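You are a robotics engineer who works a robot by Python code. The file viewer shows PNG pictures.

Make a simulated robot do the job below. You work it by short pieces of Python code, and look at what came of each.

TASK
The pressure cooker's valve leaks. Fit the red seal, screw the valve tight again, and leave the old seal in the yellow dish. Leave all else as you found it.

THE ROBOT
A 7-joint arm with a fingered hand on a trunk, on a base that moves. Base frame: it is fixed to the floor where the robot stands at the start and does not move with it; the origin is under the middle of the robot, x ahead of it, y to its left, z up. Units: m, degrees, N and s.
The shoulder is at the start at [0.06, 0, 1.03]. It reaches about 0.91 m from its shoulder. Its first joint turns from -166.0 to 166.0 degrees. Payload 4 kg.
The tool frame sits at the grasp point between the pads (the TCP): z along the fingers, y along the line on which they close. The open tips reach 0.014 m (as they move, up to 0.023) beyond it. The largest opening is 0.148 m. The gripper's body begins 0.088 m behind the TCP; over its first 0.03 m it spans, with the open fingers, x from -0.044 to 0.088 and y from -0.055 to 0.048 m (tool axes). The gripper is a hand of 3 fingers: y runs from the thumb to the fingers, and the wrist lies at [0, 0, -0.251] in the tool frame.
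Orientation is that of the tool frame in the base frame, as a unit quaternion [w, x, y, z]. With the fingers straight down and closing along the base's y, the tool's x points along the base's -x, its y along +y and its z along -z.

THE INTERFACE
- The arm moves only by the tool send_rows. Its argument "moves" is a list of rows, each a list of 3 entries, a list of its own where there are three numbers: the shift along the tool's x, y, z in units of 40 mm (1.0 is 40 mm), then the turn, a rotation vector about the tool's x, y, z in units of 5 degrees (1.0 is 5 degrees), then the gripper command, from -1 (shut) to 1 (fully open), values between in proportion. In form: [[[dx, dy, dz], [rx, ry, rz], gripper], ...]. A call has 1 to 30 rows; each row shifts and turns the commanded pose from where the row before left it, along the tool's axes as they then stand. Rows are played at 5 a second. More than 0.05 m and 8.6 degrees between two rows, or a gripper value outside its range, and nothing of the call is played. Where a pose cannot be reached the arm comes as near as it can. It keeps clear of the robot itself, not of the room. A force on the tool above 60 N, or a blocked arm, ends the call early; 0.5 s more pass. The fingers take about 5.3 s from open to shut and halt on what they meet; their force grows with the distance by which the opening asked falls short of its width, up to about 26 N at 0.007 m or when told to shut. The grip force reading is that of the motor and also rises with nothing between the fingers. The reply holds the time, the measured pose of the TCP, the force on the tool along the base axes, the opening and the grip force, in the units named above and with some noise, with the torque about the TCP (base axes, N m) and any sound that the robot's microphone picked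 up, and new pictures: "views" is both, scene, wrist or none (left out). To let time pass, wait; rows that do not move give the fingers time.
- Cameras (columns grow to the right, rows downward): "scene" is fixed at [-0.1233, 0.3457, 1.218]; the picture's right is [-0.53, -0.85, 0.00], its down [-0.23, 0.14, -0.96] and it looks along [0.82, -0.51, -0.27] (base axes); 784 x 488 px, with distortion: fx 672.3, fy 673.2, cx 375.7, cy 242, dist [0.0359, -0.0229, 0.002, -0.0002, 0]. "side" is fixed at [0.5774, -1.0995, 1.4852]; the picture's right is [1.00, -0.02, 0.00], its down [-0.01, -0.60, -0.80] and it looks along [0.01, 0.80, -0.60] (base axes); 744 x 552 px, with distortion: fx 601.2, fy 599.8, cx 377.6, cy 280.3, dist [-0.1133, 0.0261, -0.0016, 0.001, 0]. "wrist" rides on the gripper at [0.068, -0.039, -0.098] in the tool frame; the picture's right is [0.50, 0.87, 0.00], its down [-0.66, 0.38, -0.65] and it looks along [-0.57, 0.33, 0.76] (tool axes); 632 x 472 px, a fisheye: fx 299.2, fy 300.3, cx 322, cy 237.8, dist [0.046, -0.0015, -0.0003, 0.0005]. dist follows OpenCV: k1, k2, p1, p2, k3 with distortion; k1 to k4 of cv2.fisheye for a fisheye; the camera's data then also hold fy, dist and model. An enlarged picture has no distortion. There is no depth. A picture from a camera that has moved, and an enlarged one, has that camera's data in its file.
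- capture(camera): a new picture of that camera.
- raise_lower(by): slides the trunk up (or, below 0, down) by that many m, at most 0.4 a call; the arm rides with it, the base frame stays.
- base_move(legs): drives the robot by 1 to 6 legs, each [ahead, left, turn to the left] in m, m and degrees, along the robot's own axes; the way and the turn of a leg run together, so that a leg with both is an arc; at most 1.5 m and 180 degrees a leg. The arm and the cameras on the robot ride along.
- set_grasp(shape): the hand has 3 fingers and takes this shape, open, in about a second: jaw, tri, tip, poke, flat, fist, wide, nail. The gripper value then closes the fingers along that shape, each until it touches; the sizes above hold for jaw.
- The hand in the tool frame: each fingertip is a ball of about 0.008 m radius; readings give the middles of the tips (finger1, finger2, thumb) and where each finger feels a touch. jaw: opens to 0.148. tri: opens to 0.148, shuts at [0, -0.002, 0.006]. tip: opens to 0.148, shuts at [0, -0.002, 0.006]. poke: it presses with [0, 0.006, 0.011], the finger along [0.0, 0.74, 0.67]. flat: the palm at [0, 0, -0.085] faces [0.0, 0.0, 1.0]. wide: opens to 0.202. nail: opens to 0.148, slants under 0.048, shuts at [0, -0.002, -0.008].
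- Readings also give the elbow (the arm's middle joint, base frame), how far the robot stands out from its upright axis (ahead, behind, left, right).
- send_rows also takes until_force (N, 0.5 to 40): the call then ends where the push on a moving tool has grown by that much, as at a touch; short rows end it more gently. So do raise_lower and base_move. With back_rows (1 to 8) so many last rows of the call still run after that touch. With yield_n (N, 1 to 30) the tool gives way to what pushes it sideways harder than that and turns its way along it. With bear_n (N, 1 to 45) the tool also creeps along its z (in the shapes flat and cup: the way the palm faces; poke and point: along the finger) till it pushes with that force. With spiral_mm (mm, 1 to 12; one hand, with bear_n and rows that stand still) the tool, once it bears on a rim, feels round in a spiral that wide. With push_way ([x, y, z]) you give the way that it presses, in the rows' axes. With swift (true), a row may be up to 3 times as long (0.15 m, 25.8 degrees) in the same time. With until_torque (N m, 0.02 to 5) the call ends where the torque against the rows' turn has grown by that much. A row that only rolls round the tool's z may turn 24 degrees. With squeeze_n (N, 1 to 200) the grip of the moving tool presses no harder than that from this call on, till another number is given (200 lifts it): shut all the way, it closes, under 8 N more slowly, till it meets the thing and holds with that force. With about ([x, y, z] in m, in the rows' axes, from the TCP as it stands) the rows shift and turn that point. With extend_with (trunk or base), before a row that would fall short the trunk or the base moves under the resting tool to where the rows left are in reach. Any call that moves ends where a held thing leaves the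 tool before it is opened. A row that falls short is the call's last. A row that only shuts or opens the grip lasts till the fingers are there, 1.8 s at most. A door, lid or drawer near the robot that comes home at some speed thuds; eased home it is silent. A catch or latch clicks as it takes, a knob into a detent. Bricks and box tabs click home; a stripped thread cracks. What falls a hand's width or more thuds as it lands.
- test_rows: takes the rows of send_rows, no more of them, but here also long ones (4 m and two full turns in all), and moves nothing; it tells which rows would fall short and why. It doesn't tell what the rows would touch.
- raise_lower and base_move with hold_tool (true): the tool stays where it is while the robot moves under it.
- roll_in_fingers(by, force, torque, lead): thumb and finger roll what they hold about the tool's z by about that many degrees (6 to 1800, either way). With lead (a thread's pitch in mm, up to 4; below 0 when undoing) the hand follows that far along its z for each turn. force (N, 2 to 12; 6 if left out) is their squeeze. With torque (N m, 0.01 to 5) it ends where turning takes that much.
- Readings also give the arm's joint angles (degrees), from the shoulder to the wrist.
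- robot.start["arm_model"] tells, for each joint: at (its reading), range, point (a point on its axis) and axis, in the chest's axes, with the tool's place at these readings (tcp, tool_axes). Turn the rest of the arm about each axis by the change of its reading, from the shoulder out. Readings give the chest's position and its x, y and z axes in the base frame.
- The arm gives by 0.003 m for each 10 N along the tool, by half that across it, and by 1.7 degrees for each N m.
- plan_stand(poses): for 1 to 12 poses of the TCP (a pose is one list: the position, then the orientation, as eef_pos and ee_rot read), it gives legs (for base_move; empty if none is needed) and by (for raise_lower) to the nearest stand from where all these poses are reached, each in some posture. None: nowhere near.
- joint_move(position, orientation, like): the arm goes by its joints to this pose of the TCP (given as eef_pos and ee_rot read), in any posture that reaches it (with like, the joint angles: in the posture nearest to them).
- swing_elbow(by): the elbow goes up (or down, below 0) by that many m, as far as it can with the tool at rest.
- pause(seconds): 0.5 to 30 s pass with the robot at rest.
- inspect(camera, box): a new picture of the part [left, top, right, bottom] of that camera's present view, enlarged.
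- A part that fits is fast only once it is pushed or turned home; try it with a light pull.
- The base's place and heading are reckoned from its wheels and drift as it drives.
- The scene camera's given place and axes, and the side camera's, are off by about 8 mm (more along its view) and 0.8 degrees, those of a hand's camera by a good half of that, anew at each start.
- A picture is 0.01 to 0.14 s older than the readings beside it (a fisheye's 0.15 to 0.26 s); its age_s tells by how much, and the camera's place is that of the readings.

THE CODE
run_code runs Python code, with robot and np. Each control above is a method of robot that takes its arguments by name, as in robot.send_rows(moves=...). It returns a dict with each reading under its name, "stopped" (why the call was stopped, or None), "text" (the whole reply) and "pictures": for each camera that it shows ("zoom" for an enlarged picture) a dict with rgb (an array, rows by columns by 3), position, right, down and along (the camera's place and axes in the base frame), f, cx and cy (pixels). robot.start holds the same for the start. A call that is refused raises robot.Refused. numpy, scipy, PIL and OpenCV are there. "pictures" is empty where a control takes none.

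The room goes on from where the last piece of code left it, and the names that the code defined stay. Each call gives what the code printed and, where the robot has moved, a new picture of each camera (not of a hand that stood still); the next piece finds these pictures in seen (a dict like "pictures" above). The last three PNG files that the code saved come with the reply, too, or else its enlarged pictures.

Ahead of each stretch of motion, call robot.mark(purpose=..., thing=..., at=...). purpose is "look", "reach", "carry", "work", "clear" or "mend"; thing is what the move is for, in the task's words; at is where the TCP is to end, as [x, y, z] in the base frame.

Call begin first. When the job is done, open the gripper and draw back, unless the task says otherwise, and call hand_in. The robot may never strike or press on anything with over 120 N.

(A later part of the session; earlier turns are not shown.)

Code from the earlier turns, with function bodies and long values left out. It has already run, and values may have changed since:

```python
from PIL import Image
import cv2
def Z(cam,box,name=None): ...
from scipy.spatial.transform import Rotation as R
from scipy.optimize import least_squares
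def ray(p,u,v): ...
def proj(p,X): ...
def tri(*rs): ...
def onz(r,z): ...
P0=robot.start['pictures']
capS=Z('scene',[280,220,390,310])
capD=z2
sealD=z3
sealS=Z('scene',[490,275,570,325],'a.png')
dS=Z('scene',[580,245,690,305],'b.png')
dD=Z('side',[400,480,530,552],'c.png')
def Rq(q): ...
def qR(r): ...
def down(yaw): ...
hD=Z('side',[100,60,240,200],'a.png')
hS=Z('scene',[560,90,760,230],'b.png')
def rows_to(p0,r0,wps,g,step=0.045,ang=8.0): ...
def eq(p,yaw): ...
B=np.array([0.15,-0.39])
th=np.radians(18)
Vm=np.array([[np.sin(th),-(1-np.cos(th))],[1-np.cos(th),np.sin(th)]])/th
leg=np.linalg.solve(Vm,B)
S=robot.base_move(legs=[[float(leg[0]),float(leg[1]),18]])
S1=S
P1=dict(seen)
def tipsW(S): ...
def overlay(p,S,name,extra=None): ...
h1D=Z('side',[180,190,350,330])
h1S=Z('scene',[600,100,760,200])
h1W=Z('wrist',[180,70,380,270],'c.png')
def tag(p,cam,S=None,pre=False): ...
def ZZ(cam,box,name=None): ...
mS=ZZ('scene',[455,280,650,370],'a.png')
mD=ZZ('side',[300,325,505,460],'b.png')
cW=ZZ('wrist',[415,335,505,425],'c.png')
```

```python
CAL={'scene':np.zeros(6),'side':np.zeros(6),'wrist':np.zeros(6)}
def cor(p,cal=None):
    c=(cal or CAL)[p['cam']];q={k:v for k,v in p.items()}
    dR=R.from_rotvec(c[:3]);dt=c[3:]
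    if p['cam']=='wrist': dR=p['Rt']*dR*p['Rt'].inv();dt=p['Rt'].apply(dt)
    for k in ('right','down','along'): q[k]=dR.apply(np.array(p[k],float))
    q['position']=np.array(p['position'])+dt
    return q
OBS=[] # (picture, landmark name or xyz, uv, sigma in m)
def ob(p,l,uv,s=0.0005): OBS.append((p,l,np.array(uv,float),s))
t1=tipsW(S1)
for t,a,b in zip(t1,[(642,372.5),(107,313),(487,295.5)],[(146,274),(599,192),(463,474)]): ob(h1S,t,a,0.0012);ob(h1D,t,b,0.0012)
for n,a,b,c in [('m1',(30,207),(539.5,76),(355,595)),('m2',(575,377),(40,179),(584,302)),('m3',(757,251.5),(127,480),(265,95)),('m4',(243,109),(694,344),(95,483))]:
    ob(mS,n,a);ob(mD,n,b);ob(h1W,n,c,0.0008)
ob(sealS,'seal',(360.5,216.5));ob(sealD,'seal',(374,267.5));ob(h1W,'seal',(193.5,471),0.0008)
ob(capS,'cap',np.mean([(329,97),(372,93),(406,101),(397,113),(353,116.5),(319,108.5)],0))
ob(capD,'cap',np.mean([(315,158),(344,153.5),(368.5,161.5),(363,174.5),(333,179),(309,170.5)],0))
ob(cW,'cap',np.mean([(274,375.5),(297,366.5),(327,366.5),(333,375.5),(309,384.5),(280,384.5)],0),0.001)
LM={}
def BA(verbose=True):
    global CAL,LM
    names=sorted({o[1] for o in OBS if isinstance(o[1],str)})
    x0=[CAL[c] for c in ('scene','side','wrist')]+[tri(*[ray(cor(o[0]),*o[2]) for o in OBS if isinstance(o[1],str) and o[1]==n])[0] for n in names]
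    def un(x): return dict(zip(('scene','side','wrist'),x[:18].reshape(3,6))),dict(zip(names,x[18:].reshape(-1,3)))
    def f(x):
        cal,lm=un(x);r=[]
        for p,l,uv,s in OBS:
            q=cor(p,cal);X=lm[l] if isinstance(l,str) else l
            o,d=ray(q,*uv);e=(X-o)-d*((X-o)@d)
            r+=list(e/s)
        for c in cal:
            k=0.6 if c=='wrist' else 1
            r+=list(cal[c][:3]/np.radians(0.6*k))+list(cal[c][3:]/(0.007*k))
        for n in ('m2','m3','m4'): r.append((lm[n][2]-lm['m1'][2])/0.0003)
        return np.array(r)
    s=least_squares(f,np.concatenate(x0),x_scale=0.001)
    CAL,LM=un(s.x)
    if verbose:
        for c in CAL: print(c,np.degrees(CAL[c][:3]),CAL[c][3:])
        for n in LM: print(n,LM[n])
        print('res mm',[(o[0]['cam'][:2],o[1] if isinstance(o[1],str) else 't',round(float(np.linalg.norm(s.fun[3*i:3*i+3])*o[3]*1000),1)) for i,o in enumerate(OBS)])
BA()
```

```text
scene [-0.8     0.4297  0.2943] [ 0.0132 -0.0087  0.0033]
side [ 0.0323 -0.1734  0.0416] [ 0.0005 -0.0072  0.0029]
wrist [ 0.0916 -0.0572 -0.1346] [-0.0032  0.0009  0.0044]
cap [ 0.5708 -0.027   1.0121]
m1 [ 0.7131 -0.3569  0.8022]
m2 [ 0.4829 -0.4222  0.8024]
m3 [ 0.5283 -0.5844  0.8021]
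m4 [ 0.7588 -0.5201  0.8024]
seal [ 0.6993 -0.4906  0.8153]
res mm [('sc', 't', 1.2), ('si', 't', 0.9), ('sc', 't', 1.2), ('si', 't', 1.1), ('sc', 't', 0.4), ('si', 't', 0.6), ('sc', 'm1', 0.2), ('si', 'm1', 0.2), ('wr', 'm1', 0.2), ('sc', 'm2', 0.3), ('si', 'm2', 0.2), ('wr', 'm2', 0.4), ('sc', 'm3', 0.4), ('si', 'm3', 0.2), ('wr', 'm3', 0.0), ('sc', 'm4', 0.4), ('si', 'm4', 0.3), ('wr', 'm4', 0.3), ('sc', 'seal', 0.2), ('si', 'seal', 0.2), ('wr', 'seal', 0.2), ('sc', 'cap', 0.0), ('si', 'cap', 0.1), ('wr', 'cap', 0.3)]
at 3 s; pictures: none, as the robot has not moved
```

```python
from scipy.special import comb
def G(w): return float(np.clip(2*w/0.148-1,-1,1))
def yaw_of(S,near=0):
    y=Rq(S['ee_rot']).apply([0,1,0]);a=np.degrees(np.arctan2(y[1],y[0]))-90
    return a+360*round((near-a)/360)
CMD={'p':np.array(S['eef_pos']),'yaw':yaw_of(S),'g':1.0}
LOG=[]
def brief(S):
    z=Rq(S['ee_rot']).apply([0,0,1])
    ex={k:v for k,v in S.items() if k not in ('stopped','text','time_s','eef_pos','ee_rot','contact_force','ft_torque','gripper_width','grip_force','shape','fingertips','joint angles','elbow','trunk travel left (down, up)','robot x, y, heading','stands out','chest position','chest axes','pictures')}
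    print('t',S['time_s'],'stop',S['stopped'],'pos',S['eef_pos'],'yaw %.1f'%yaw_of(S,CMD['yaw']),'tilt',np.round(np.degrees(z[:2]),2),'F',S['contact_force'],'T',S['ft_torque'],'w',S['gripper_width'],'gf',S['grip_force'],'\n   tips',S['fingertips'],'J',S['joint angles'],ex)
def play(P,Y,Gs,**kw):
    global S
    rows=[];p=CMD['p'];y=CMD['yaw']
    for p1,y1,g in zip(P,Y,Gs):
        rows.append([[float(v) for v in down(y).inv().apply(np.array(p1)-p)/0.04],[0.,0.,float(-(y1-y)/5)],float(g)])
        p=np.array(p1,float);y=y1
    S=robot.send_rows(moves=rows,**kw);LOG.append(S)
    CMD.update(p=p,yaw=y,g=Gs[-1])
    if S['stopped'] or 'bear_n' in kw or 'yield_n' in kw:
        CMD.update(p=np.array(S['eef_pos']),yaw=yaw_of(S,y))
    brief(S);return S
def path(ctrl,n,ramp=0.25):
    C=np.array([CMD['p']]+[np.array(c,float) for c in ctrl]);m=len(C)-1
    u=np.linspace(0,1,400)[:,None]
    Q=sum(comb(m,i)*u**i*(1-u)**(m-i)*C[i] for i in range(m+1))
    L=np.r_[0,np.cumsum(np.linalg.norm(np.diff(Q,axis=0),axis=1))]+np.arange(400)*1e-12
    t=(np.arange(n)+0.5)/n;v=np.minimum(1,np.minimum(t,1-t)/ramp) if ramp else np.ones(n);s=np.cumsum(v)/v.sum()
    return np.array([np.interp(s*L[-1],L,Q[:,k]) for k in range(3)]).T,s
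def go(ctrl,n,yaw=None,g=None,ramp=0.25,**kw):
    P,s=path(ctrl,n,ramp)
    yaw=CMD['yaw'] if yaw is None else yaw; g=CMD['g'] if g is None else g
    return play(P,CMD['yaw']+s*(yaw-CMD['yaw']),np.clip(CMD['g']+s*(g-CMD['g']),-1,1),**kw)
def hold(n,g=None,**kw):
    g=CMD['g'] if g is None else g
    return play([CMD['p']]*n,[CMD['yaw']]*n,[g]*n,**kw)
V=LM['cap'][:2].copy()
robot.mark(purpose='reach',thing="the valve's cap",at=[V[0],V[1],0.99])
S=robot.set_grasp(shape='tip');brief(S)
go([[0.54,-0.25,1.11],[V[0],V[1],1.12],[V[0],V[1],1.045]],30,yaw=-193,g=G(0.078),ramp=0.12)
```

```text
t 3.9 stop None pos [0.464, -0.5339, 1.0841] yaw 18.2 tilt [0. 0.] F [-0.5, 0.1, 0.7] T [-0.02, 0.0, 0.02] w 0.148 gf 0.0 
   tips [[0.0708, 0.0412, 0.0053], [-0.0711, 0.0405, 0.0054], [-0.0004, -0.0819, 0.0061]] J [21.3, -11.9, -23.3, 113.0, -4.8, 78.0, -133.1] {}
t 10.2 stop None pos [0.5706, -0.028, 1.045] yaw -193.0 tilt [0. 0.] F [-0.2, 0.5, 0.8] T [-0.01, 0.03, -0.03] w 0.0783 gf 0.1 
   tips [[0.0407, 0.024, 0.0066], [-0.0399, 0.0227, 0.0062], [-0.0001, -0.0473, 0.0054]] J [-13.5, 27.4, 19.3, 73.6, -8.9, 80.5, 153.5] {"joints allow a turn about the tool's z of": [20.0, -360.0]}
at 10 s; pictures: scene, wrist, side
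```

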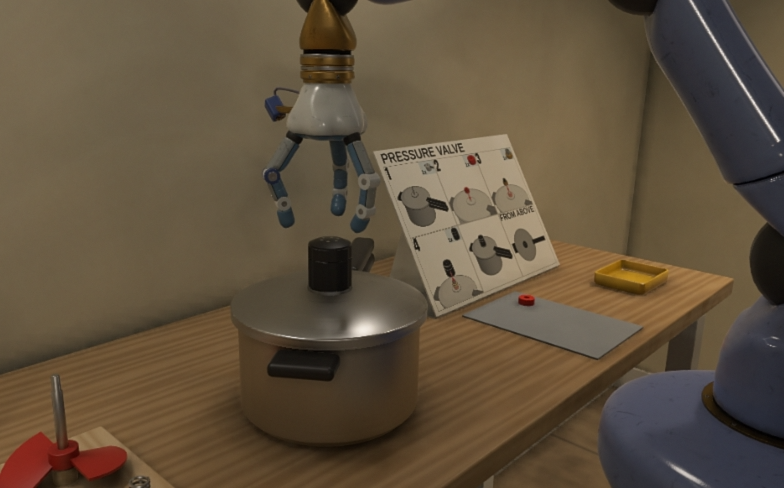

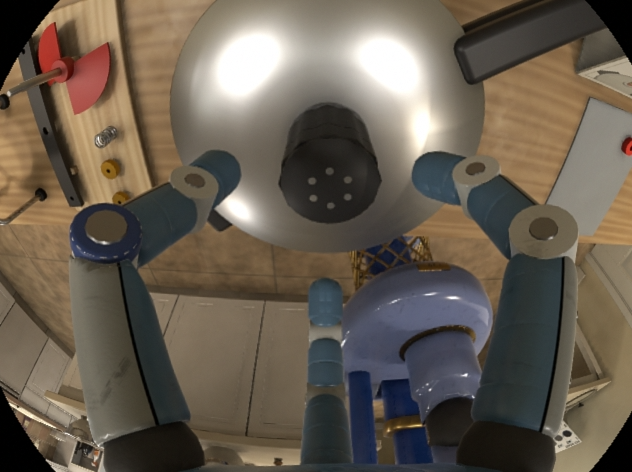

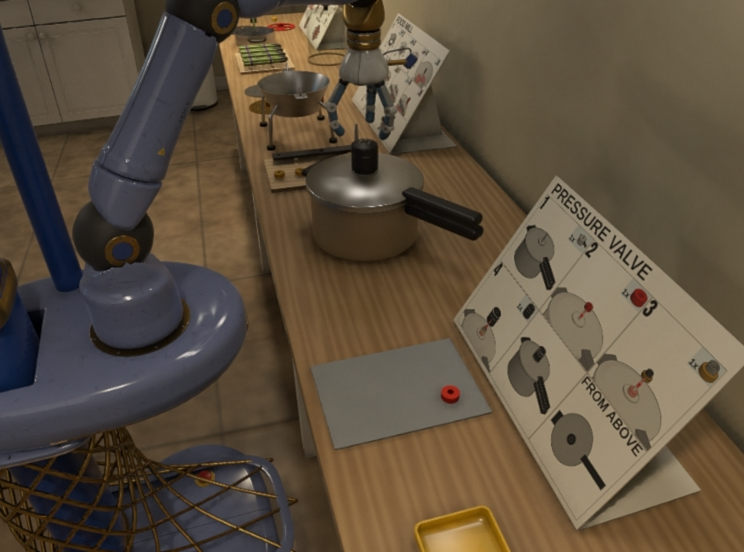

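```python
S2=S
def boxat(cam,X,hw,hh=None):
    p=tag(dict(robot.capture(camera=cam)['pictures'][cam]),cam,S);u=proj(cor(p),X)[0];hh=hh or hw
    H,W=p['rgb'].shape[:2]
    return [max(0,u[0]-hw),max(0,u[1]-hh),min(W,u[0]+hw),min(H,u[1]+hh)]
h2S=ZZ('scene',[255,175,395,265]);h2D=ZZ('side',[305,85,429,177]);h2W=ZZ('wrist',[185,90,475,330]);m2W=ZZ('wrist',[560,80,632,170])
overlay(cor(h2S),S,'a.png',LM['cap']);overlay(cor(h2D),S,'b.png',LM['cap']);overlay(cor(h2W),S,'c.png',LM['cap'])
r=robot.capture(camera='wrist');print(r.keys(),r['text'])
```

```text
a.png [475.6456 185.1387] 34.97507215699174
a.png [576.8633 265.2202] 38.36634604685413
a.png [205.7943 239.0793] 37.683747228133214
b.png [465.3904 307.7283] 25.385759926445548
b.png [218.9262 282.7189] 25.065592829206896
b.png [388.7866 208.5525] 24.042422004376174
c.png [515.251  252.3219] 40.84790099666508
c.png [300.8453 479.872 ] 28.97985680160862
c.png [ 93.8416 252.4772] 41.25026225412639
dict_keys(['stopped', 'text', 'taken', 'pictures']) taken
at 10 s; pictures: a.png, b.png, c.png
```

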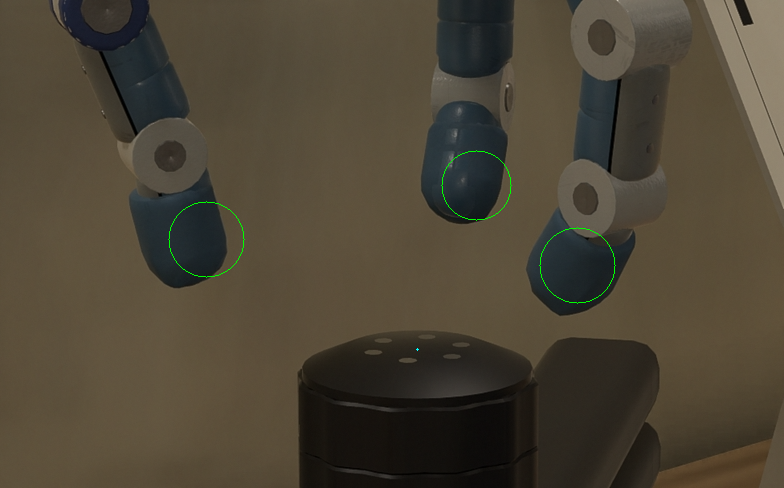

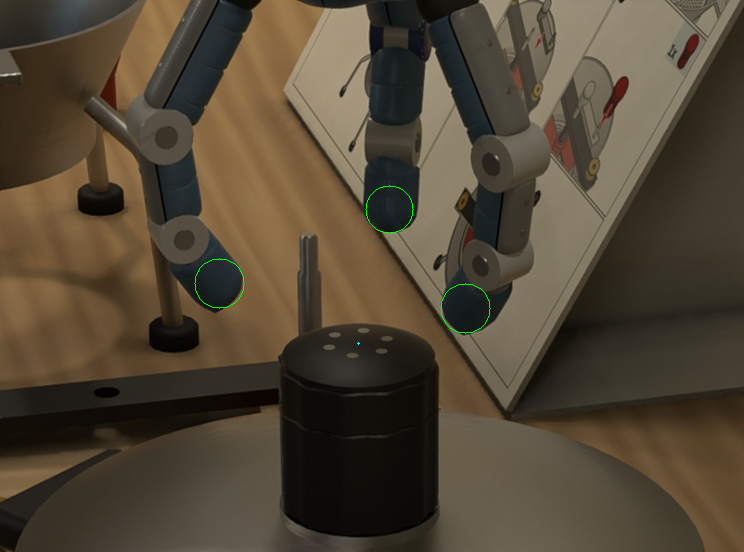

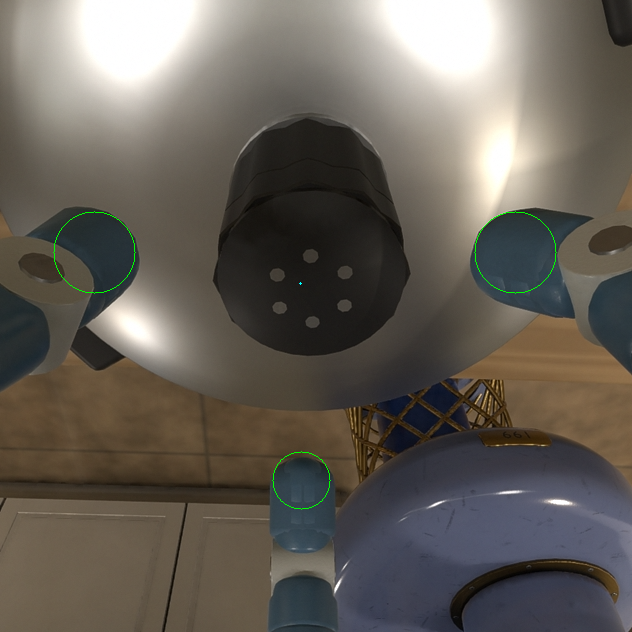

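```python
for t,a,b,c in zip(tipsW(S2),[(462,188),(568,274),(187,247)],[(468,307),(217,284),(391,208)],[(513,258),(301,486),(96,254)]): ob(h2S,t,a,0.001);ob(h2D,t,b,0.001);ob(h2W,t,c,0.0008)
ob(h2W,'cap',(311.3,290.5),0.0004)
BA()
Image.fromarray(m2W['rgb']).save('a.png')
print(proj(cor(m2W),[LM['m1'],LM['seal']]))
```

```text
scene [-0.7319  0.4452  0.2436] [ 0.017  -0.0133  0.0039]
side [ 0.0717 -0.1319  0.0218] [ 0.0003 -0.0058  0.0012]
wrist [ 0.0486 -0.1649 -0.0719] [-0.0027  0.0006  0.0052]
cap [ 0.5707 -0.0301  1.0131]
m1 [ 0.7121 -0.3582  0.8038]
m2 [ 0.4829 -0.4231  0.8039]
m3 [ 0.528  -0.5846  0.8036]
m4 [ 0.7575 -0.5208  0.8039]
seal [ 0.6983 -0.4914  0.8168]
res mm [('sc', 't', 0.9), ('si', 't', 0.7), ('sc', 't', 0.5), ('si', 't', 0.9), ('sc', 't', 0.6), ('si', 't', 0.5), ('sc', 'm1', 0.2), ('si', 'm1', 0.1), ('wr', 'm1', 0.1), ('sc', 'm2', 0.3), ('si', 'm2', 0.2), ('wr', 'm2', 0.4), ('sc', 'm3', 0.5), ('si', 'm3', 0.3), ('wr', 'm3', 0.1), ('sc', 'm4', 0.3), ('si', 'm4', 0.2), ('wr', 'm4', 0.3), ('sc', 'seal', 0.2), ('si', 'seal', 0.1), ('wr', 'seal', 0.3), ('sc', 'cap', 0.1), ('si', 'cap', 0.2), ('wr', 'cap', 0.0), ('sc', 't', 0.6), ('si', 't', 0.6), ('wr', 't', 0.7), ('sc', 't', 0.9), ('si', 't', 0.9), ('wr', 't', 1.0), ('sc', 't', 0.9), ('si', 't', 0.6), ('wr', 't', 0.6), ('wr', 'cap', 0.1)]
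[[253.1818 235.7929]
 [505.7129 414.4337]]
at 10 s; pictures: a.png
```

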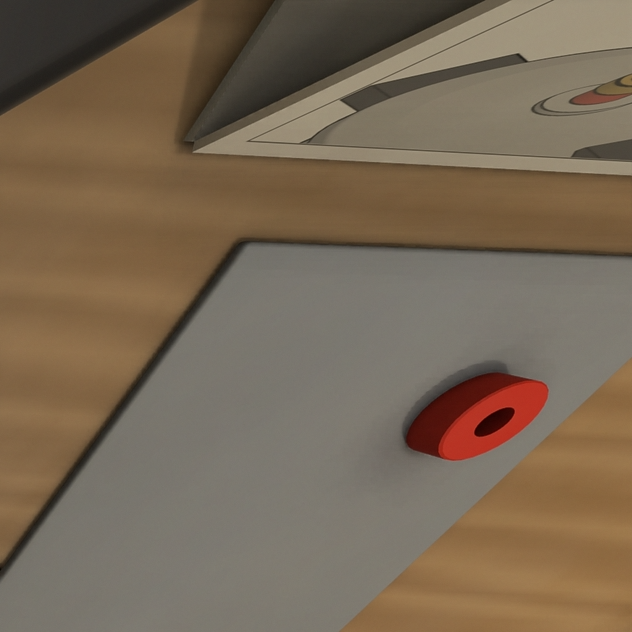

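```python
ob(m2W,'m1',(246,243),0.001);ob(m2W,'seal',(494.5,421.5),0.001);BA(False);print(LM,CAL)
print([robot.capture(camera='wrist')['pictures']['wrist']['position'] for i in range(4)])
V=LM['cap'][:2].copy()
CMD['p']=0.3*CMD['p']+0.7*np.array(S['eef_pos'])
robot.mark(purpose='reach',thing="the valve's cap",at=[V[0],V[1],0.988])
go([[V[0],V[1],1.03],[V[0],V[1],0.988]],7,g=G(0.064),ramp=0.3)
hold(3,g=-1)
print(S['text'])
```

```text
{'cap': array([ 0.5706, -0.03  ,  1.013 ]), 'm1': array([ 0.7112, -0.3585,  0.8041]), 'm2': array([ 0.4823, -0.4231,  0.8042]), 'm3': array([ 0.5273, -0.5846,  0.8039]), 'm4': array([ 0.7564, -0.521 ,  0.8041]), 'seal': array([ 0.6973, -0.4916,  0.817 ])} {'scene': array([-0.0135,  0.0087,  0.0022,  0.019 , -0.0124,  0.0038]), 'side': array([ 0.0021, -0.0005, -0.    ,  0.0005, -0.0054, -0.0001]), 'wrist': array([ 0.0005, -0.0009, -0.0023, -0.0028,  0.0003,  0.0047])}
[array([ 0.6459, -0.004 ,  1.1425]), array([ 0.6459, -0.004 ,  1.1425]), array([ 0.6459, -0.004 ,  1.1425]), array([ 0.6459, -0.004 ,  1.1425])]
t 12.1 stop None pos [0.5711, -0.0297, 0.9904] yaw -192.9 tilt [0. 0.] F [-0.4, -0.2, 1.4] T [0.01, 0.01, -0.02] w 0.0626 gf 0.0 
   tips [[0.0344, 0.0194, 0.0063], [-0.035, 0.0216, 0.0064], [0.0006, -0.0396, 0.0058]] J [-13.5, 28.8, 18.2, 81.2, -9.1, 71.5, 153.7] {"joints allow a turn about the tool's z of": [20.0, -360.0]}
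t 14.1 stop None pos [0.5718, -0.0284, 0.989] yaw -192.9 tilt [-0.01 -0.11] F [2.2, 1.6, -1.7] T [0.01, -0.03, -0.02] w 0.0427 gf 26.1 
   tips [[0.0262, 0.0149, 0.0059], [-0.026, 0.0165, 0.0057], [-0.0006, -0.0276, 0.0052]] J [-13.5, 28.8, 18.2, 81.3, -9.1, 71.4, 153.7] {'mean force': [0.2, 0.06, 0.02], 'touch': [[0.0219, 0.0135, 0.0063], [-0.0229, 0.0129, 0.0053], [0.0004, -0.0231, 0.0046]], "joints allow a turn about the tool's z of": [20.0, -360.0]}
time_s: 14.1
eef_pos: [0.5718, -0.0284, 0.989]
ee_rot: [0.001, 0.994, -0.112, 0.0]
contact_force: [2.2, 1.6, -1.7]
mean force: [0.2, 0.06, 0.02]
ft_torque: [0.01, -0.03, -0.02]
gripper_width: 0.0427
grip_force: 26.1
shape: tip
fingertips: [[0.0262, 0.0149, 0.0059], [-0.026, 0.0165, 0.0057], [-0.0006, -0.0276, 0.0052]]
touch: [[0.0219, 0.0135, 0.0063], [-0.0229, 0.0129, 0.0053], [0.0004, -0.0231, 0.0046]]
joint angles: [-13.5, 28.8, 18.2, 81.3, -9.1, 71.4, 153.7]
elbow: [0.3695, -0.2706, 1.3076]
joints allow a turn about the tool's z of: [20.0, -360.0]
trunk travel left (down, up): [-0.465, 0.125]
robot x, y, heading: [0.1521, -0.4004, 18.0]
stands out: [0.625, 0.326, 0.325, 0.319]
chest position: [0.1511, -0.4015, 1.0311]
chest axes: [[0.95, 0.3122, -0.0005], [-0.3122, 0.95, -0.0003], [0.0004, 0.0004, 1.0]]
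at 14 s; pictures: scene, wrist, side
```

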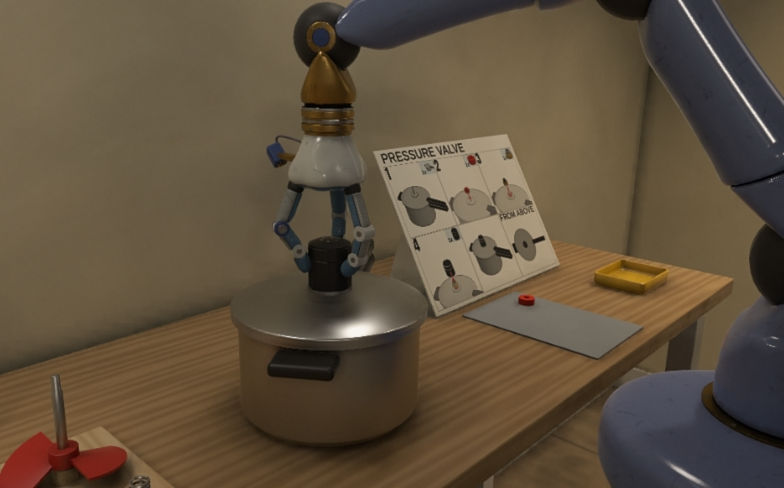

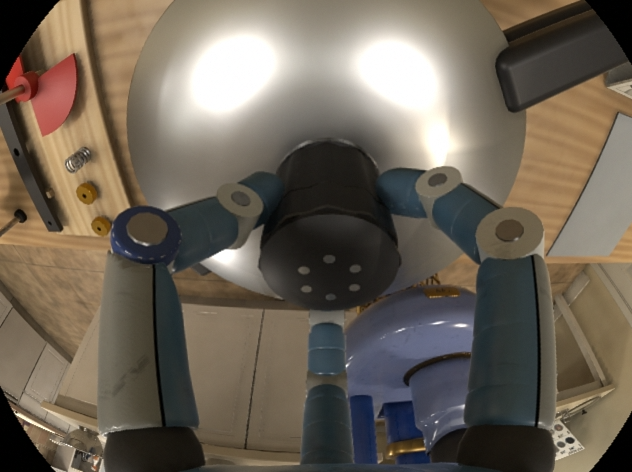

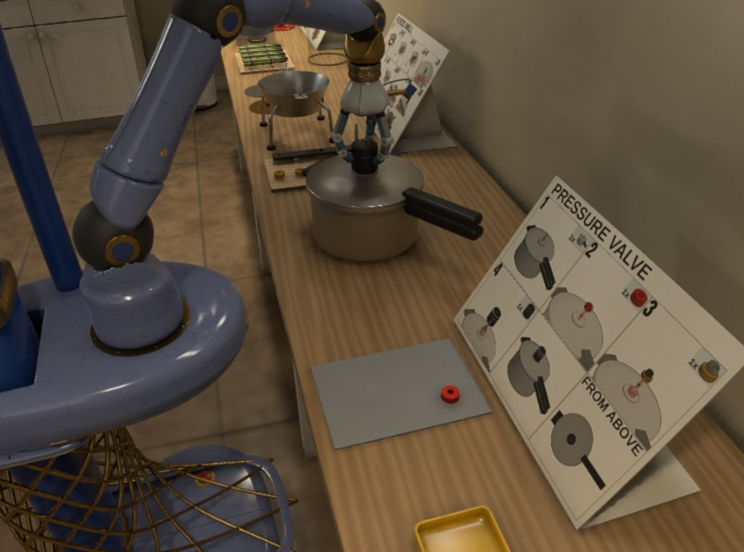

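```python
off=np.array([-0.0001,0.0012,0])
def turn(dyaw,n,dz=0,ramp=0.25,**kw):
    C=CMD['p']+down(CMD['yaw']).apply(off)
    t=(np.arange(n)+0.5)/n;v=np.minimum(1,np.minimum(t,1-t)/ramp) if ramp else np.ones(n);s=np.cumsum(v)/v.sum()
    global S
    ds=np.diff(np.r_[0,s])
    rows=[[[0.,0.,float(-dz*d/0.04)],[0.,0.,float(-dyaw*d/5)],CMD['g']] for d in ds]+[[[0,0,0],[0,0,0],CMD['g']]]*kw.pop('still',0)
    S=robot.send_rows(moves=rows,about=[float(v) for v in off],**kw);LOG.append(S)
    y=CMD['yaw']+dyaw
    CMD.update(yaw=y,p=C+[0,0,dz]-down(y).apply(off))
    if S['stopped'] or 'bear_n' in kw or 'yield_n' in kw:
        CMD.update(p=np.array(S['eef_pos']),yaw=yaw_of(S,-39.3-S['joint angles'][6]))
    brief(S);return S
robot.mark(purpose='work',thing="unscrew the valve's cap",at=[V[0],V[1],0.989])
turn(20,5,still=3)
```

```text
t 15.8 stop None pos [0.5719, -0.0283, 0.9889] yaw -173.3 tilt [0.22 0.24] F [7.0, 3.5, 0.4] T [-0.03, 0.01, -0.18] w 0.0428 gf 26.1 
   tips [[0.0252, 0.0149, 0.0051], [-0.0266, 0.0141, 0.0062], [0.0, -0.0268, 0.0067]] J [-11.2, 28.7, 21.5, 81.9, -10.8, 71.0, 135.3] {'mean force': [7.89, 4.83, 0.04], 'touch': [[0.021, 0.0158, 0.0054], [-0.024, 0.0122, 0.0053], [-0.0014, -0.0226, 0.0061]], "joints allow a turn about the tool's z of": [40.0, -340.0]}
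at 16 s; pictures: scene, wrist, side
```

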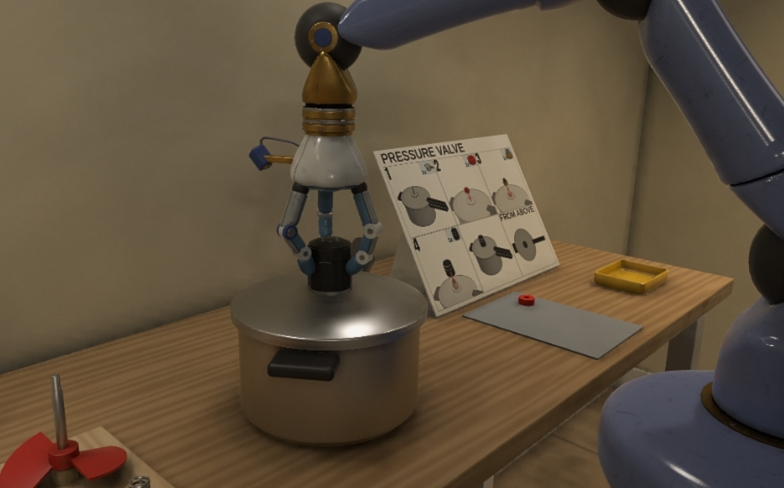

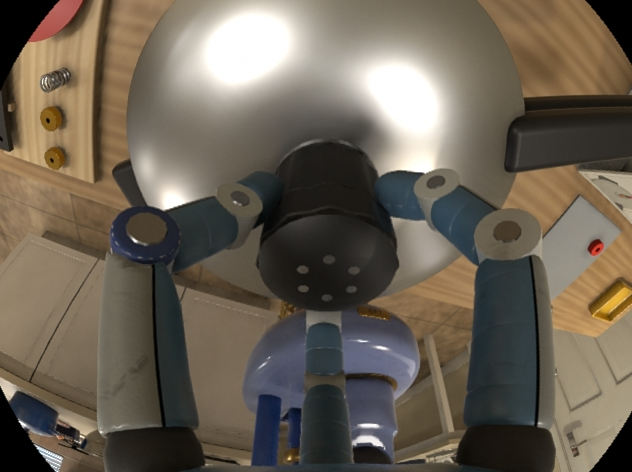

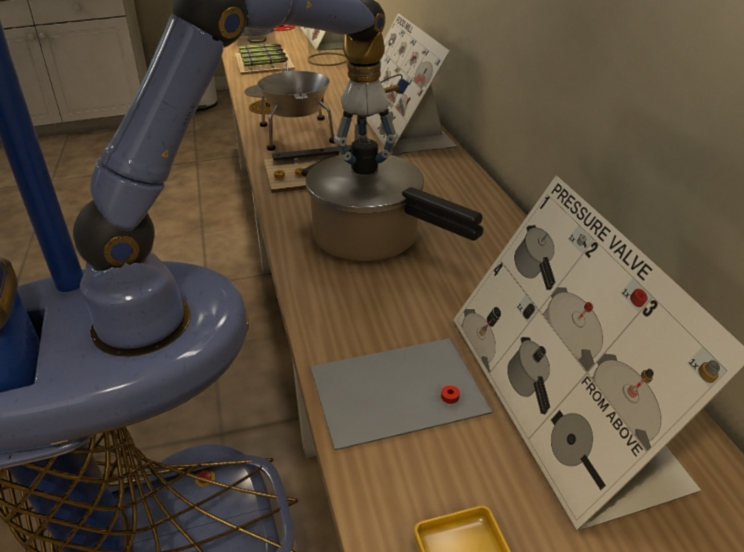

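```python
def turn(dyaw,n,d=(0,0,0),ramp=0.25,still=0,g=None,**kw):
    t=(np.arange(n)+0.5)/n;v=np.minimum(1,np.minimum(t,1-t)/ramp) if ramp else np.ones(n);s=np.cumsum(v)/v.sum()
    s=np.r_[s,np.ones(still)];d=np.array(d,float)
    sx=np.minimum(1,(np.arange(len(s))+1)/2)
    P=CMD['p']+np.c_[sx*d[0],sx*d[1],s*d[2]]
    g=CMD['g'] if g is None else g
    play(P,CMD['yaw']+s*dyaw,[g]*len(s),**kw)
    if S['stopped']: CMD['yaw']=yaw_of(S,-39.3-S['joint angles'][6])
    return S
try:
    turn(150,9,d=(0.001,0.0003,0.0007),ramp=0.2,still=3)
except robot.Refused as e: print(e)
```

```text
t 18.3 stop None pos [0.5695, -0.0319, 0.989] yaw -22.7 tilt [-0.13 -0.09] F [-2.5, -1.5, 0.0] T [0.04, 0.0, -0.02] w 0.0429 gf 25.5 
   tips [[0.0276, 0.0156, 0.006], [-0.0262, 0.0154, 0.0063], [-0.0001, -0.0272, 0.0055]] J [8.5, 37.2, 54.4, 81.9, -30.3, 76.5, -1.8] {'mean force': [-3.78, -2.24, -0.03], 'touch': [[0.0221, 0.0132, 0.0057], [-0.0221, 0.0134, 0.006], [0.0007, -0.0227, 0.0044]], "joints allow a turn about the tool's z of": [190.0, -190.0]}
at 18 s; pictures: scene, wrist, side
```

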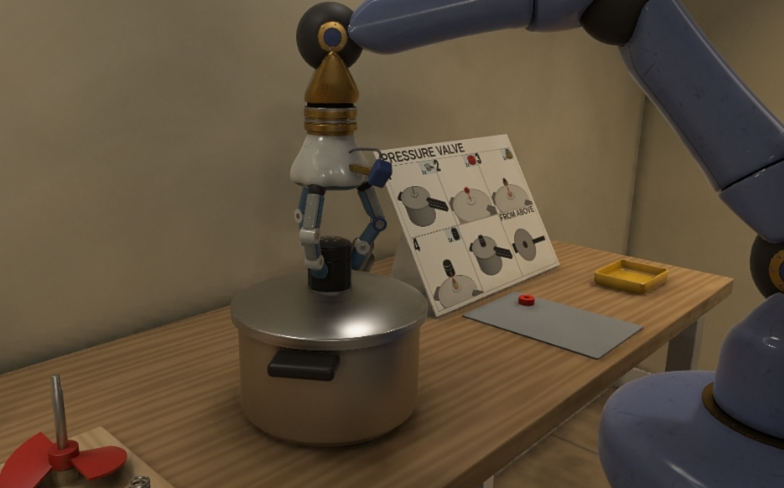

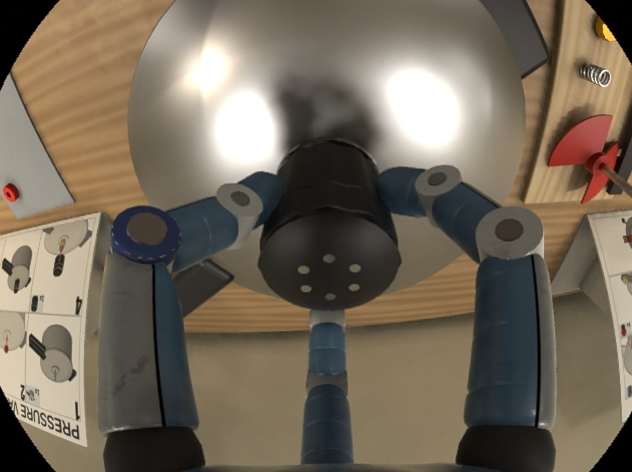

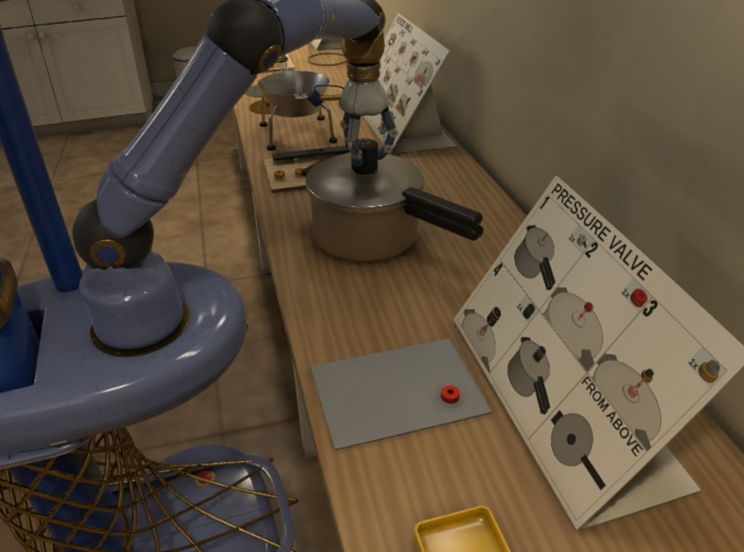

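```python
S3=S;P3=dict(seen);c3W=ZZ('wrist',[250,180,410,330]);c3S=ZZ('scene',[280,220,390,310]);c3D=ZZ('side',[320,115,420,205]);m3W=ZZ('wrist',[0,150,90,240])
turn(170,10,d=(-0.0002,-0.0002,0.0015),ramp=0.2,still=3)
print(CMD)
c4S=ZZ('scene',[280,220,390,310],'a.png');c4D=ZZ('side',[320,115,420,205],'b.png')
```

```text
t 21.0 stop None pos [0.5718, -0.0297, 0.9886] yaw 147.1 tilt [-0.03 -0.11] F [4.4, 0.4, -0.5] T [-0.03, -0.04, -0.05] w 0.0429 gf 26.2 
   tips [[0.026, 0.0165, 0.0049], [-0.0262, 0.0154, 0.0063], [-0.0001, -0.0272, 0.0055]] J [17.6, 56.2, 85.3, 81.2, -55.9, 91.0, -156.5] {'mean force': [4.47, 0.37, -0.04], 'touch': [[0.0225, 0.0141, 0.0046], [-0.0229, 0.013, 0.0055], [-0.0002, -0.0231, 0.0049]], "joints allow a turn about the tool's z of": [360.0, -20.0]}
{'p': array([ 0.5709, -0.0299,  0.9902]), 'yaw': np.float64(147.0), 'g': -1}
at 21 s; pictures: scene, wrist, side, a.png, b.png
```

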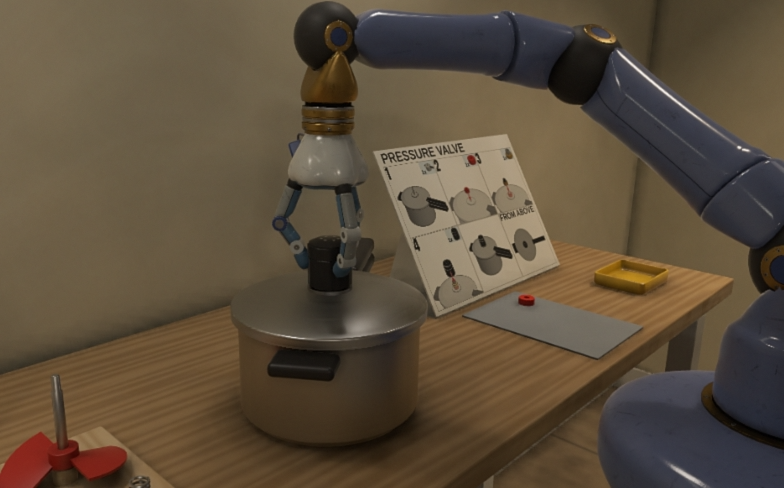

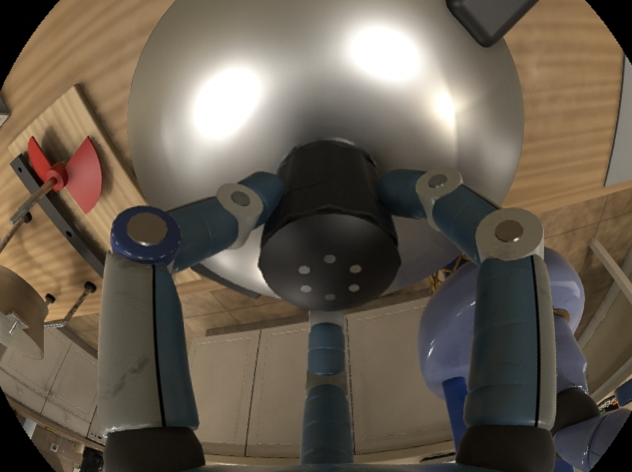

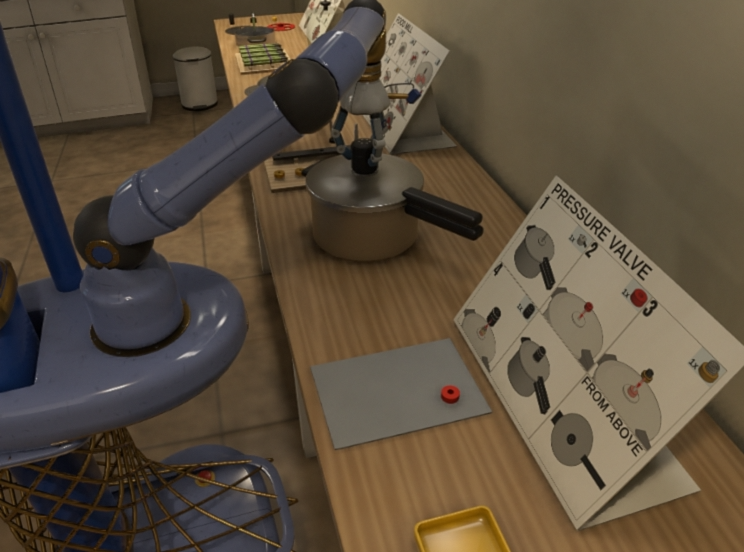

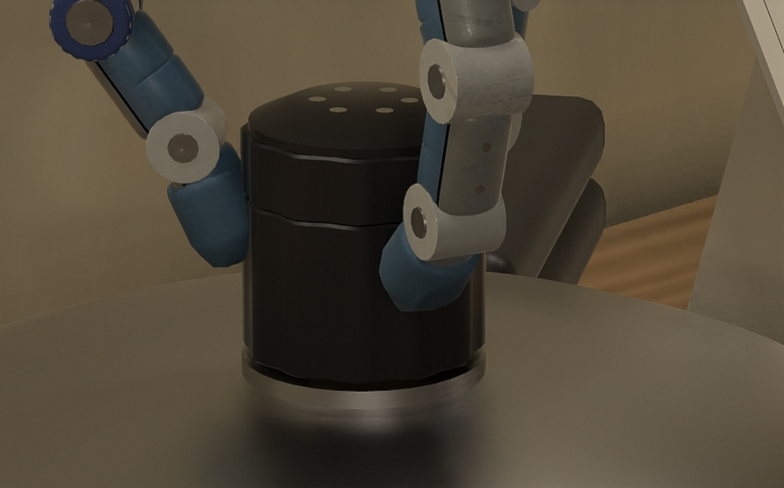

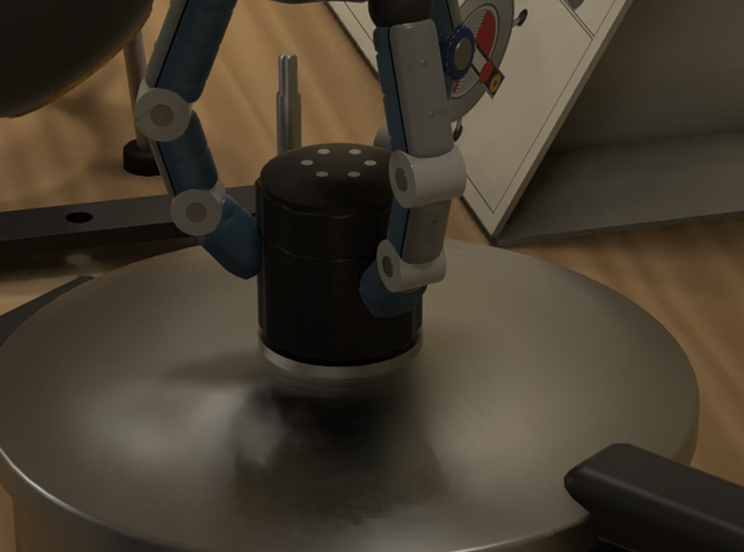

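```python
S4=S;c4W=ZZ('wrist',[250,180,410,330])
p=CMD['p'].copy()
play([p+[0,0,0.0015],p+[0,0,0.003],p+[0,0,0.003],p+[0,0,0.003]],[CMD['yaw']]*4,[-1]*4,until_force=5)
print(S['text'])
c5S=ZZ('scene',[280,220,390,310],'a.png')
```

```text
t 22.0 stop stopped in row 3: the force on the tool changed by as much as was asked; the commanded pose now lies on the row's line, as far along as the tool got pos [0.5719, -0.0298, 0.9886] yaw 147.2 tilt [-0.06 -0.22] F [3.4, 1.5, 0.2] T [0.0, -0.03, -0.02] w 0.0432 gf 25.9 
   tips [[0.026, 0.0165, 0.0049], [-0.0262, 0.0154, 0.0063], [-0.0001, -0.0272, 0.0055]] J [17.6, 56.2, 85.2, 81.1, -55.9, 91.0, -156.7] {'touch': [[0.0219, 0.0142, 0.0057], [-0.0226, 0.0128, 0.0054], [-0.0002, -0.0231, 0.0045]], "joints allow a turn about the tool's z of": [360.0, -20.0], 'stopped in row 3': "the force on the tool changed by as much as was asked; the commanded pose now lies on the row's line, as far along as the tool got"}
time_s: 22.0
eef_pos: [0.5719, -0.0298, 0.9886]
ee_rot: [0.002, 0.959, -0.282, 0.0]
contact_force: [3.4, 1.5, 0.2]
ft_torque: [0.0, -0.03, -0.02]
gripper_width: 0.0432
grip_force: 25.9
shape: tip
fingertips: [[0.026, 0.0165, 0.0049], [-0.0262, 0.0154, 0.0063], [-0.0001, -0.0272, 0.0055]]
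touch: [[0.0219, 0.0142, 0.0057], [-0.0226, 0.0128, 0.0054], [-0.0002, -0.0231, 0.0045]]
joint angles: [17.6, 56.2, 85.2, 81.1, -55.9, 91.0, -156.7]
elbow: [0.4887, -0.3446, 1.2146]
joints allow a turn about the tool's z of: [360.0, -20.0]
trunk travel left (down, up): [-0.465, 0.125]
robot x, y, heading: [0.1521, -0.4004, 18.0]
stands out: [0.619, 0.326, 0.325, 0.319]
chest position: [0.1523, -0.4004, 1.0307]
chest axes: [[0.95, 0.3124, -0.0005], [-0.3124, 0.95, -0.0002], [0.0004, 0.0004, 1.0]]
stopped in row 3: the force on the tool changed by as much as was asked; the commanded pose now lies on the row's line, as far along as the tool got
at 22 s; pictures: scene, wrist, side, a.png
```

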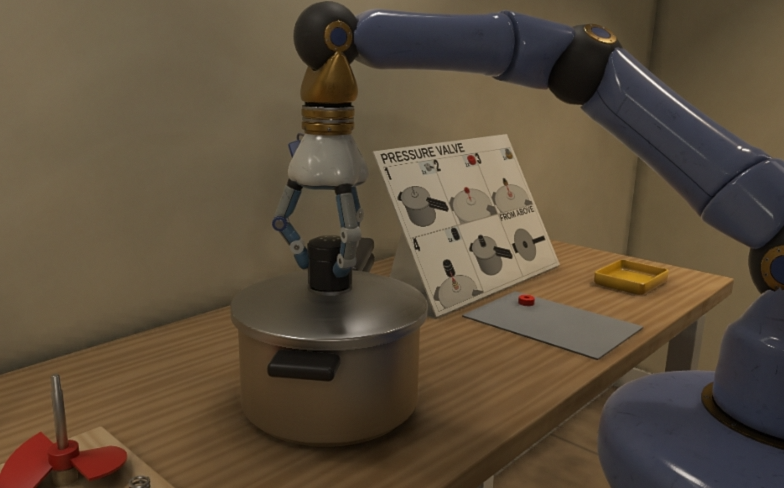

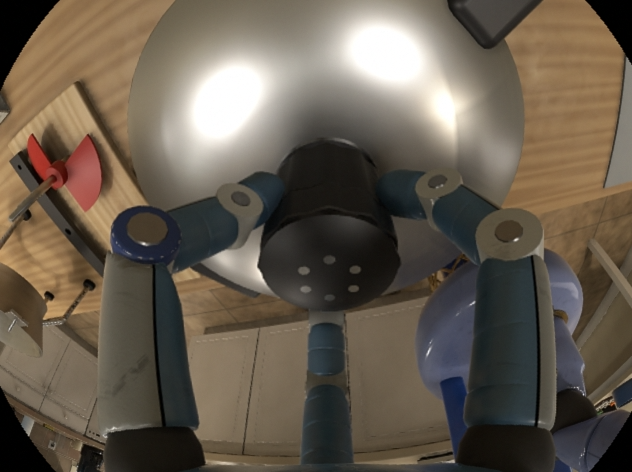

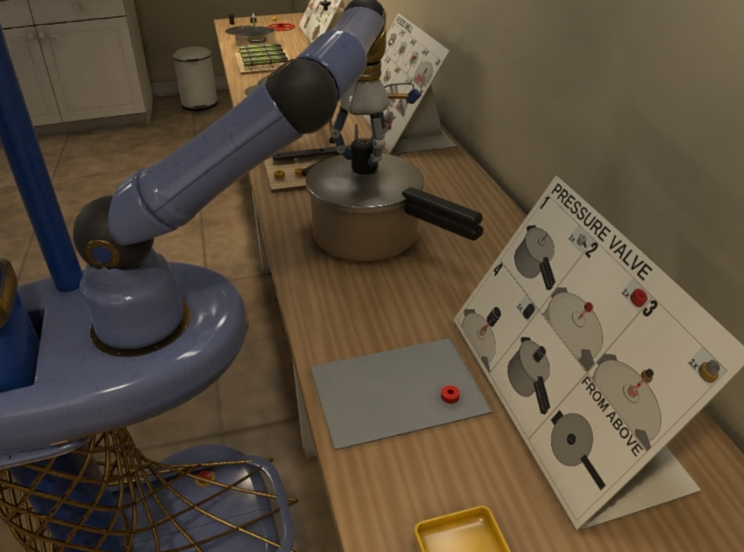

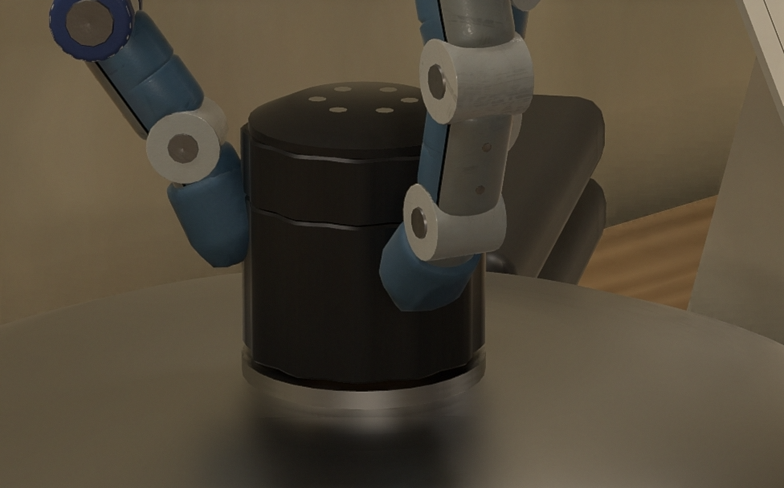

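```python
import re
def play(P,Y,Gs,**kw):
    global S
    rows=[];p=CMD['p'];y=CMD['yaw'];PP=[p]+[np.array(q,float) for q in P];YY=[y]+list(Y)
    for p1,y1,g in zip(P,Y,Gs):
        rows.append([[float(v) for v in down(y).inv().apply(np.array(p1)-p)/0.04],[0.,0.,float(-(y1-y)/5)],float(g)])
        p=np.array(p1,float);y=y1
    S=robot.send_rows(moves=rows,**kw);LOG.append(S)
    CMD.update(p=p,yaw=y,g=Gs[-1])
    if S['stopped']:
        m=re.search(r'row (\d+)',S['stopped']);i=min(int(m.group(1)),len(rows)) if m else len(rows)
        CMD.update(p=np.r_[PP[i][:2],S['eef_pos'][2]],yaw=YY[i] if np.ptp(YY)<1e-6 else yaw_of(S,YY[i]),g=Gs[i-1])
    if 'bear_n' in kw: CMD['p']=np.r_[CMD['p'][:2],S['eef_pos'][2]]
    brief(S);return S
def brief(S):
    z=Rq(S['ee_rot']).apply([0,0,1])
    ex={k:v for k,v in S.items() if k not in ('stopped','text','time_s','eef_pos','ee_rot','contact_force','ft_torque','gripper_width','grip_force','shape','fingertips','joint angles','elbow','trunk travel left (down, up)','robot x, y, heading','stands out','chest position','chest axes','pictures') and not k.startswith('stopped in')}
    print('t',S['time_s'],'stop',S['stopped'],'pos',S['eef_pos'],'cmd',CMD['p'],'yaw %.1f'%yaw_of(S,CMD['yaw']),'tilt',np.round(np.degrees(z[:2]),2),'F',S['contact_force'],'T',S['ft_torque'],'w',S['gripper_width'],'gf',S['grip_force'],'\n   tipmean',np.mean(S['fingertips'],0),'J',S['joint angles'],ex)
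CMD.update(p=np.array([0.5709,-0.0299,0.9900]),yaw=147.0)
def pull(d=0.004,f=5):
    p=CMD['p'].copy()
    play([p+[0,0,d/2],p+[0,0,d],p+[0,0,d],p+[0,0,d]],[CMD['yaw']]*4,[CMD['g']]*4,until_force=f)
    return bool(S['stopped'])
def undo_stroke():
    robot.mark(purpose='work',thing="unscrew the valve's cap",at=[float(v) for v in CMD['p']])
    hold(1,g=G(0.063))
    turn(-340,17,ramp=0.14)
    hold(2,g=-1)
    turn(340,18,d=(0,0,0.0012),ramp=0.17)
    return pull()
print('held by thread:',undo_stroke())
c5S=ZZ('scene',[280,220,390,310],'a.png')
```

```text
t 23.7 stop None pos [0.5721, -0.0295, 0.9903] cmd [ 0.5709 -0.0299  0.99  ] yaw 147.1 tilt [-0.06 -0.22] F [0.2, 0.9, -0.2] T [0.02, 0.02, 0.02] w 0.0628 gf 0.1 
   tipmean [ 0.0005 -0.0003  0.0061] J [17.6, 56.1, 85.2, 81.2, -55.8, 91.1, -156.5] {'mean force': [0.62, 0.55, -0.6], "joints allow a turn about the tool's z of": [360.0, -20.0]}
t 27.5 stop None pos [0.5727, -0.0293, 0.9904] cmd [ 0.5709 -0.0299  0.99  ] yaw -192.9 tilt [-0.1   0.13] F [-1.0, -0.3, 0.0] T [0.02, -0.03, -0.01] w 0.0628 gf 0.1 
   tipmean [ 0.0009 -0.0005  0.0062] J [-13.9, 28.7, 17.5, 81.1, -8.5, 71.5, 153.3] {"joints allow a turn about the tool's z of": [20.0, -360.0]}
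t 29.1 stop None pos [0.5721, -0.0281, 0.9879] cmd [ 0.5709 -0.0299  0.99  ] yaw -192.6 tilt [-0.1   0.13] F [-2.0, 1.1, 0.4] T [-0.05, 0.01, 0.01] w 0.0448 gf 25.5 
   tipmean [-0.0006  0.0003  0.0055] J [-13.9, 28.7, 17.6, 81.1, -8.6, 71.5, 153.1] {'mean force': [-0.85, 0.41, 0.4], 'touch': [[0.0206, 0.0128, 0.0057], [-0.0221, 0.0132, 0.0049], [0.0009, -0.0238, 0.0049]], "joints allow a turn about the tool's z of": [20.0, -360.0]}
t 33.1 stop None pos [0.573, -0.0281, 0.9902] cmd [ 0.5709 -0.0299  0.9912] yaw 147.4 tilt [ 0.11 -0.03] F [-1.9, 1.9, 0.1] T [0.03, 0.05, -0.07] w 0.0441 gf 26.1 
   tipmean [0.0003 0.0007 0.0049] J [17.6, 56.2, 85.4, 81.2, -56.1, 91.0, -156.5] {'touch': [[0.021, 0.0132, 0.0054], [-0.0214, 0.0129, 0.0051], [0.0001, -0.0234, 0.0045]], "joints allow a turn about the tool's z of": [360.0, -20.0]}
t 34.1 stop stopped in row 3: the force on the tool changed by as much as was asked; the commanded pose now lies on the row's line, as far along as the tool got pos [0.573, -0.0281, 0.9903] cmd [ 0.5709 -0.0299  0.9903] yaw 147.5 tilt [ 0.11 -0.03] F [-0.2, 2.3, 0.7] T [-0.02, 0.04, -0.01] w 0.0442 gf 25.8 
   tipmean [0.0001 0.0007 0.0055] J [17.5, 56.1, 85.3, 81.1, -55.9, 91.0, -156.7] {'touch': [[0.0225, 0.0131, 0.0051], [-0.0211, 0.0129, 0.0056], [0.0011, -0.0247, 0.0052]], "joints allow a turn about the tool's z of": [360.0, -20.0]}
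held by thread: True
at 34 s; pictures: scene, wrist, side, a.png
```

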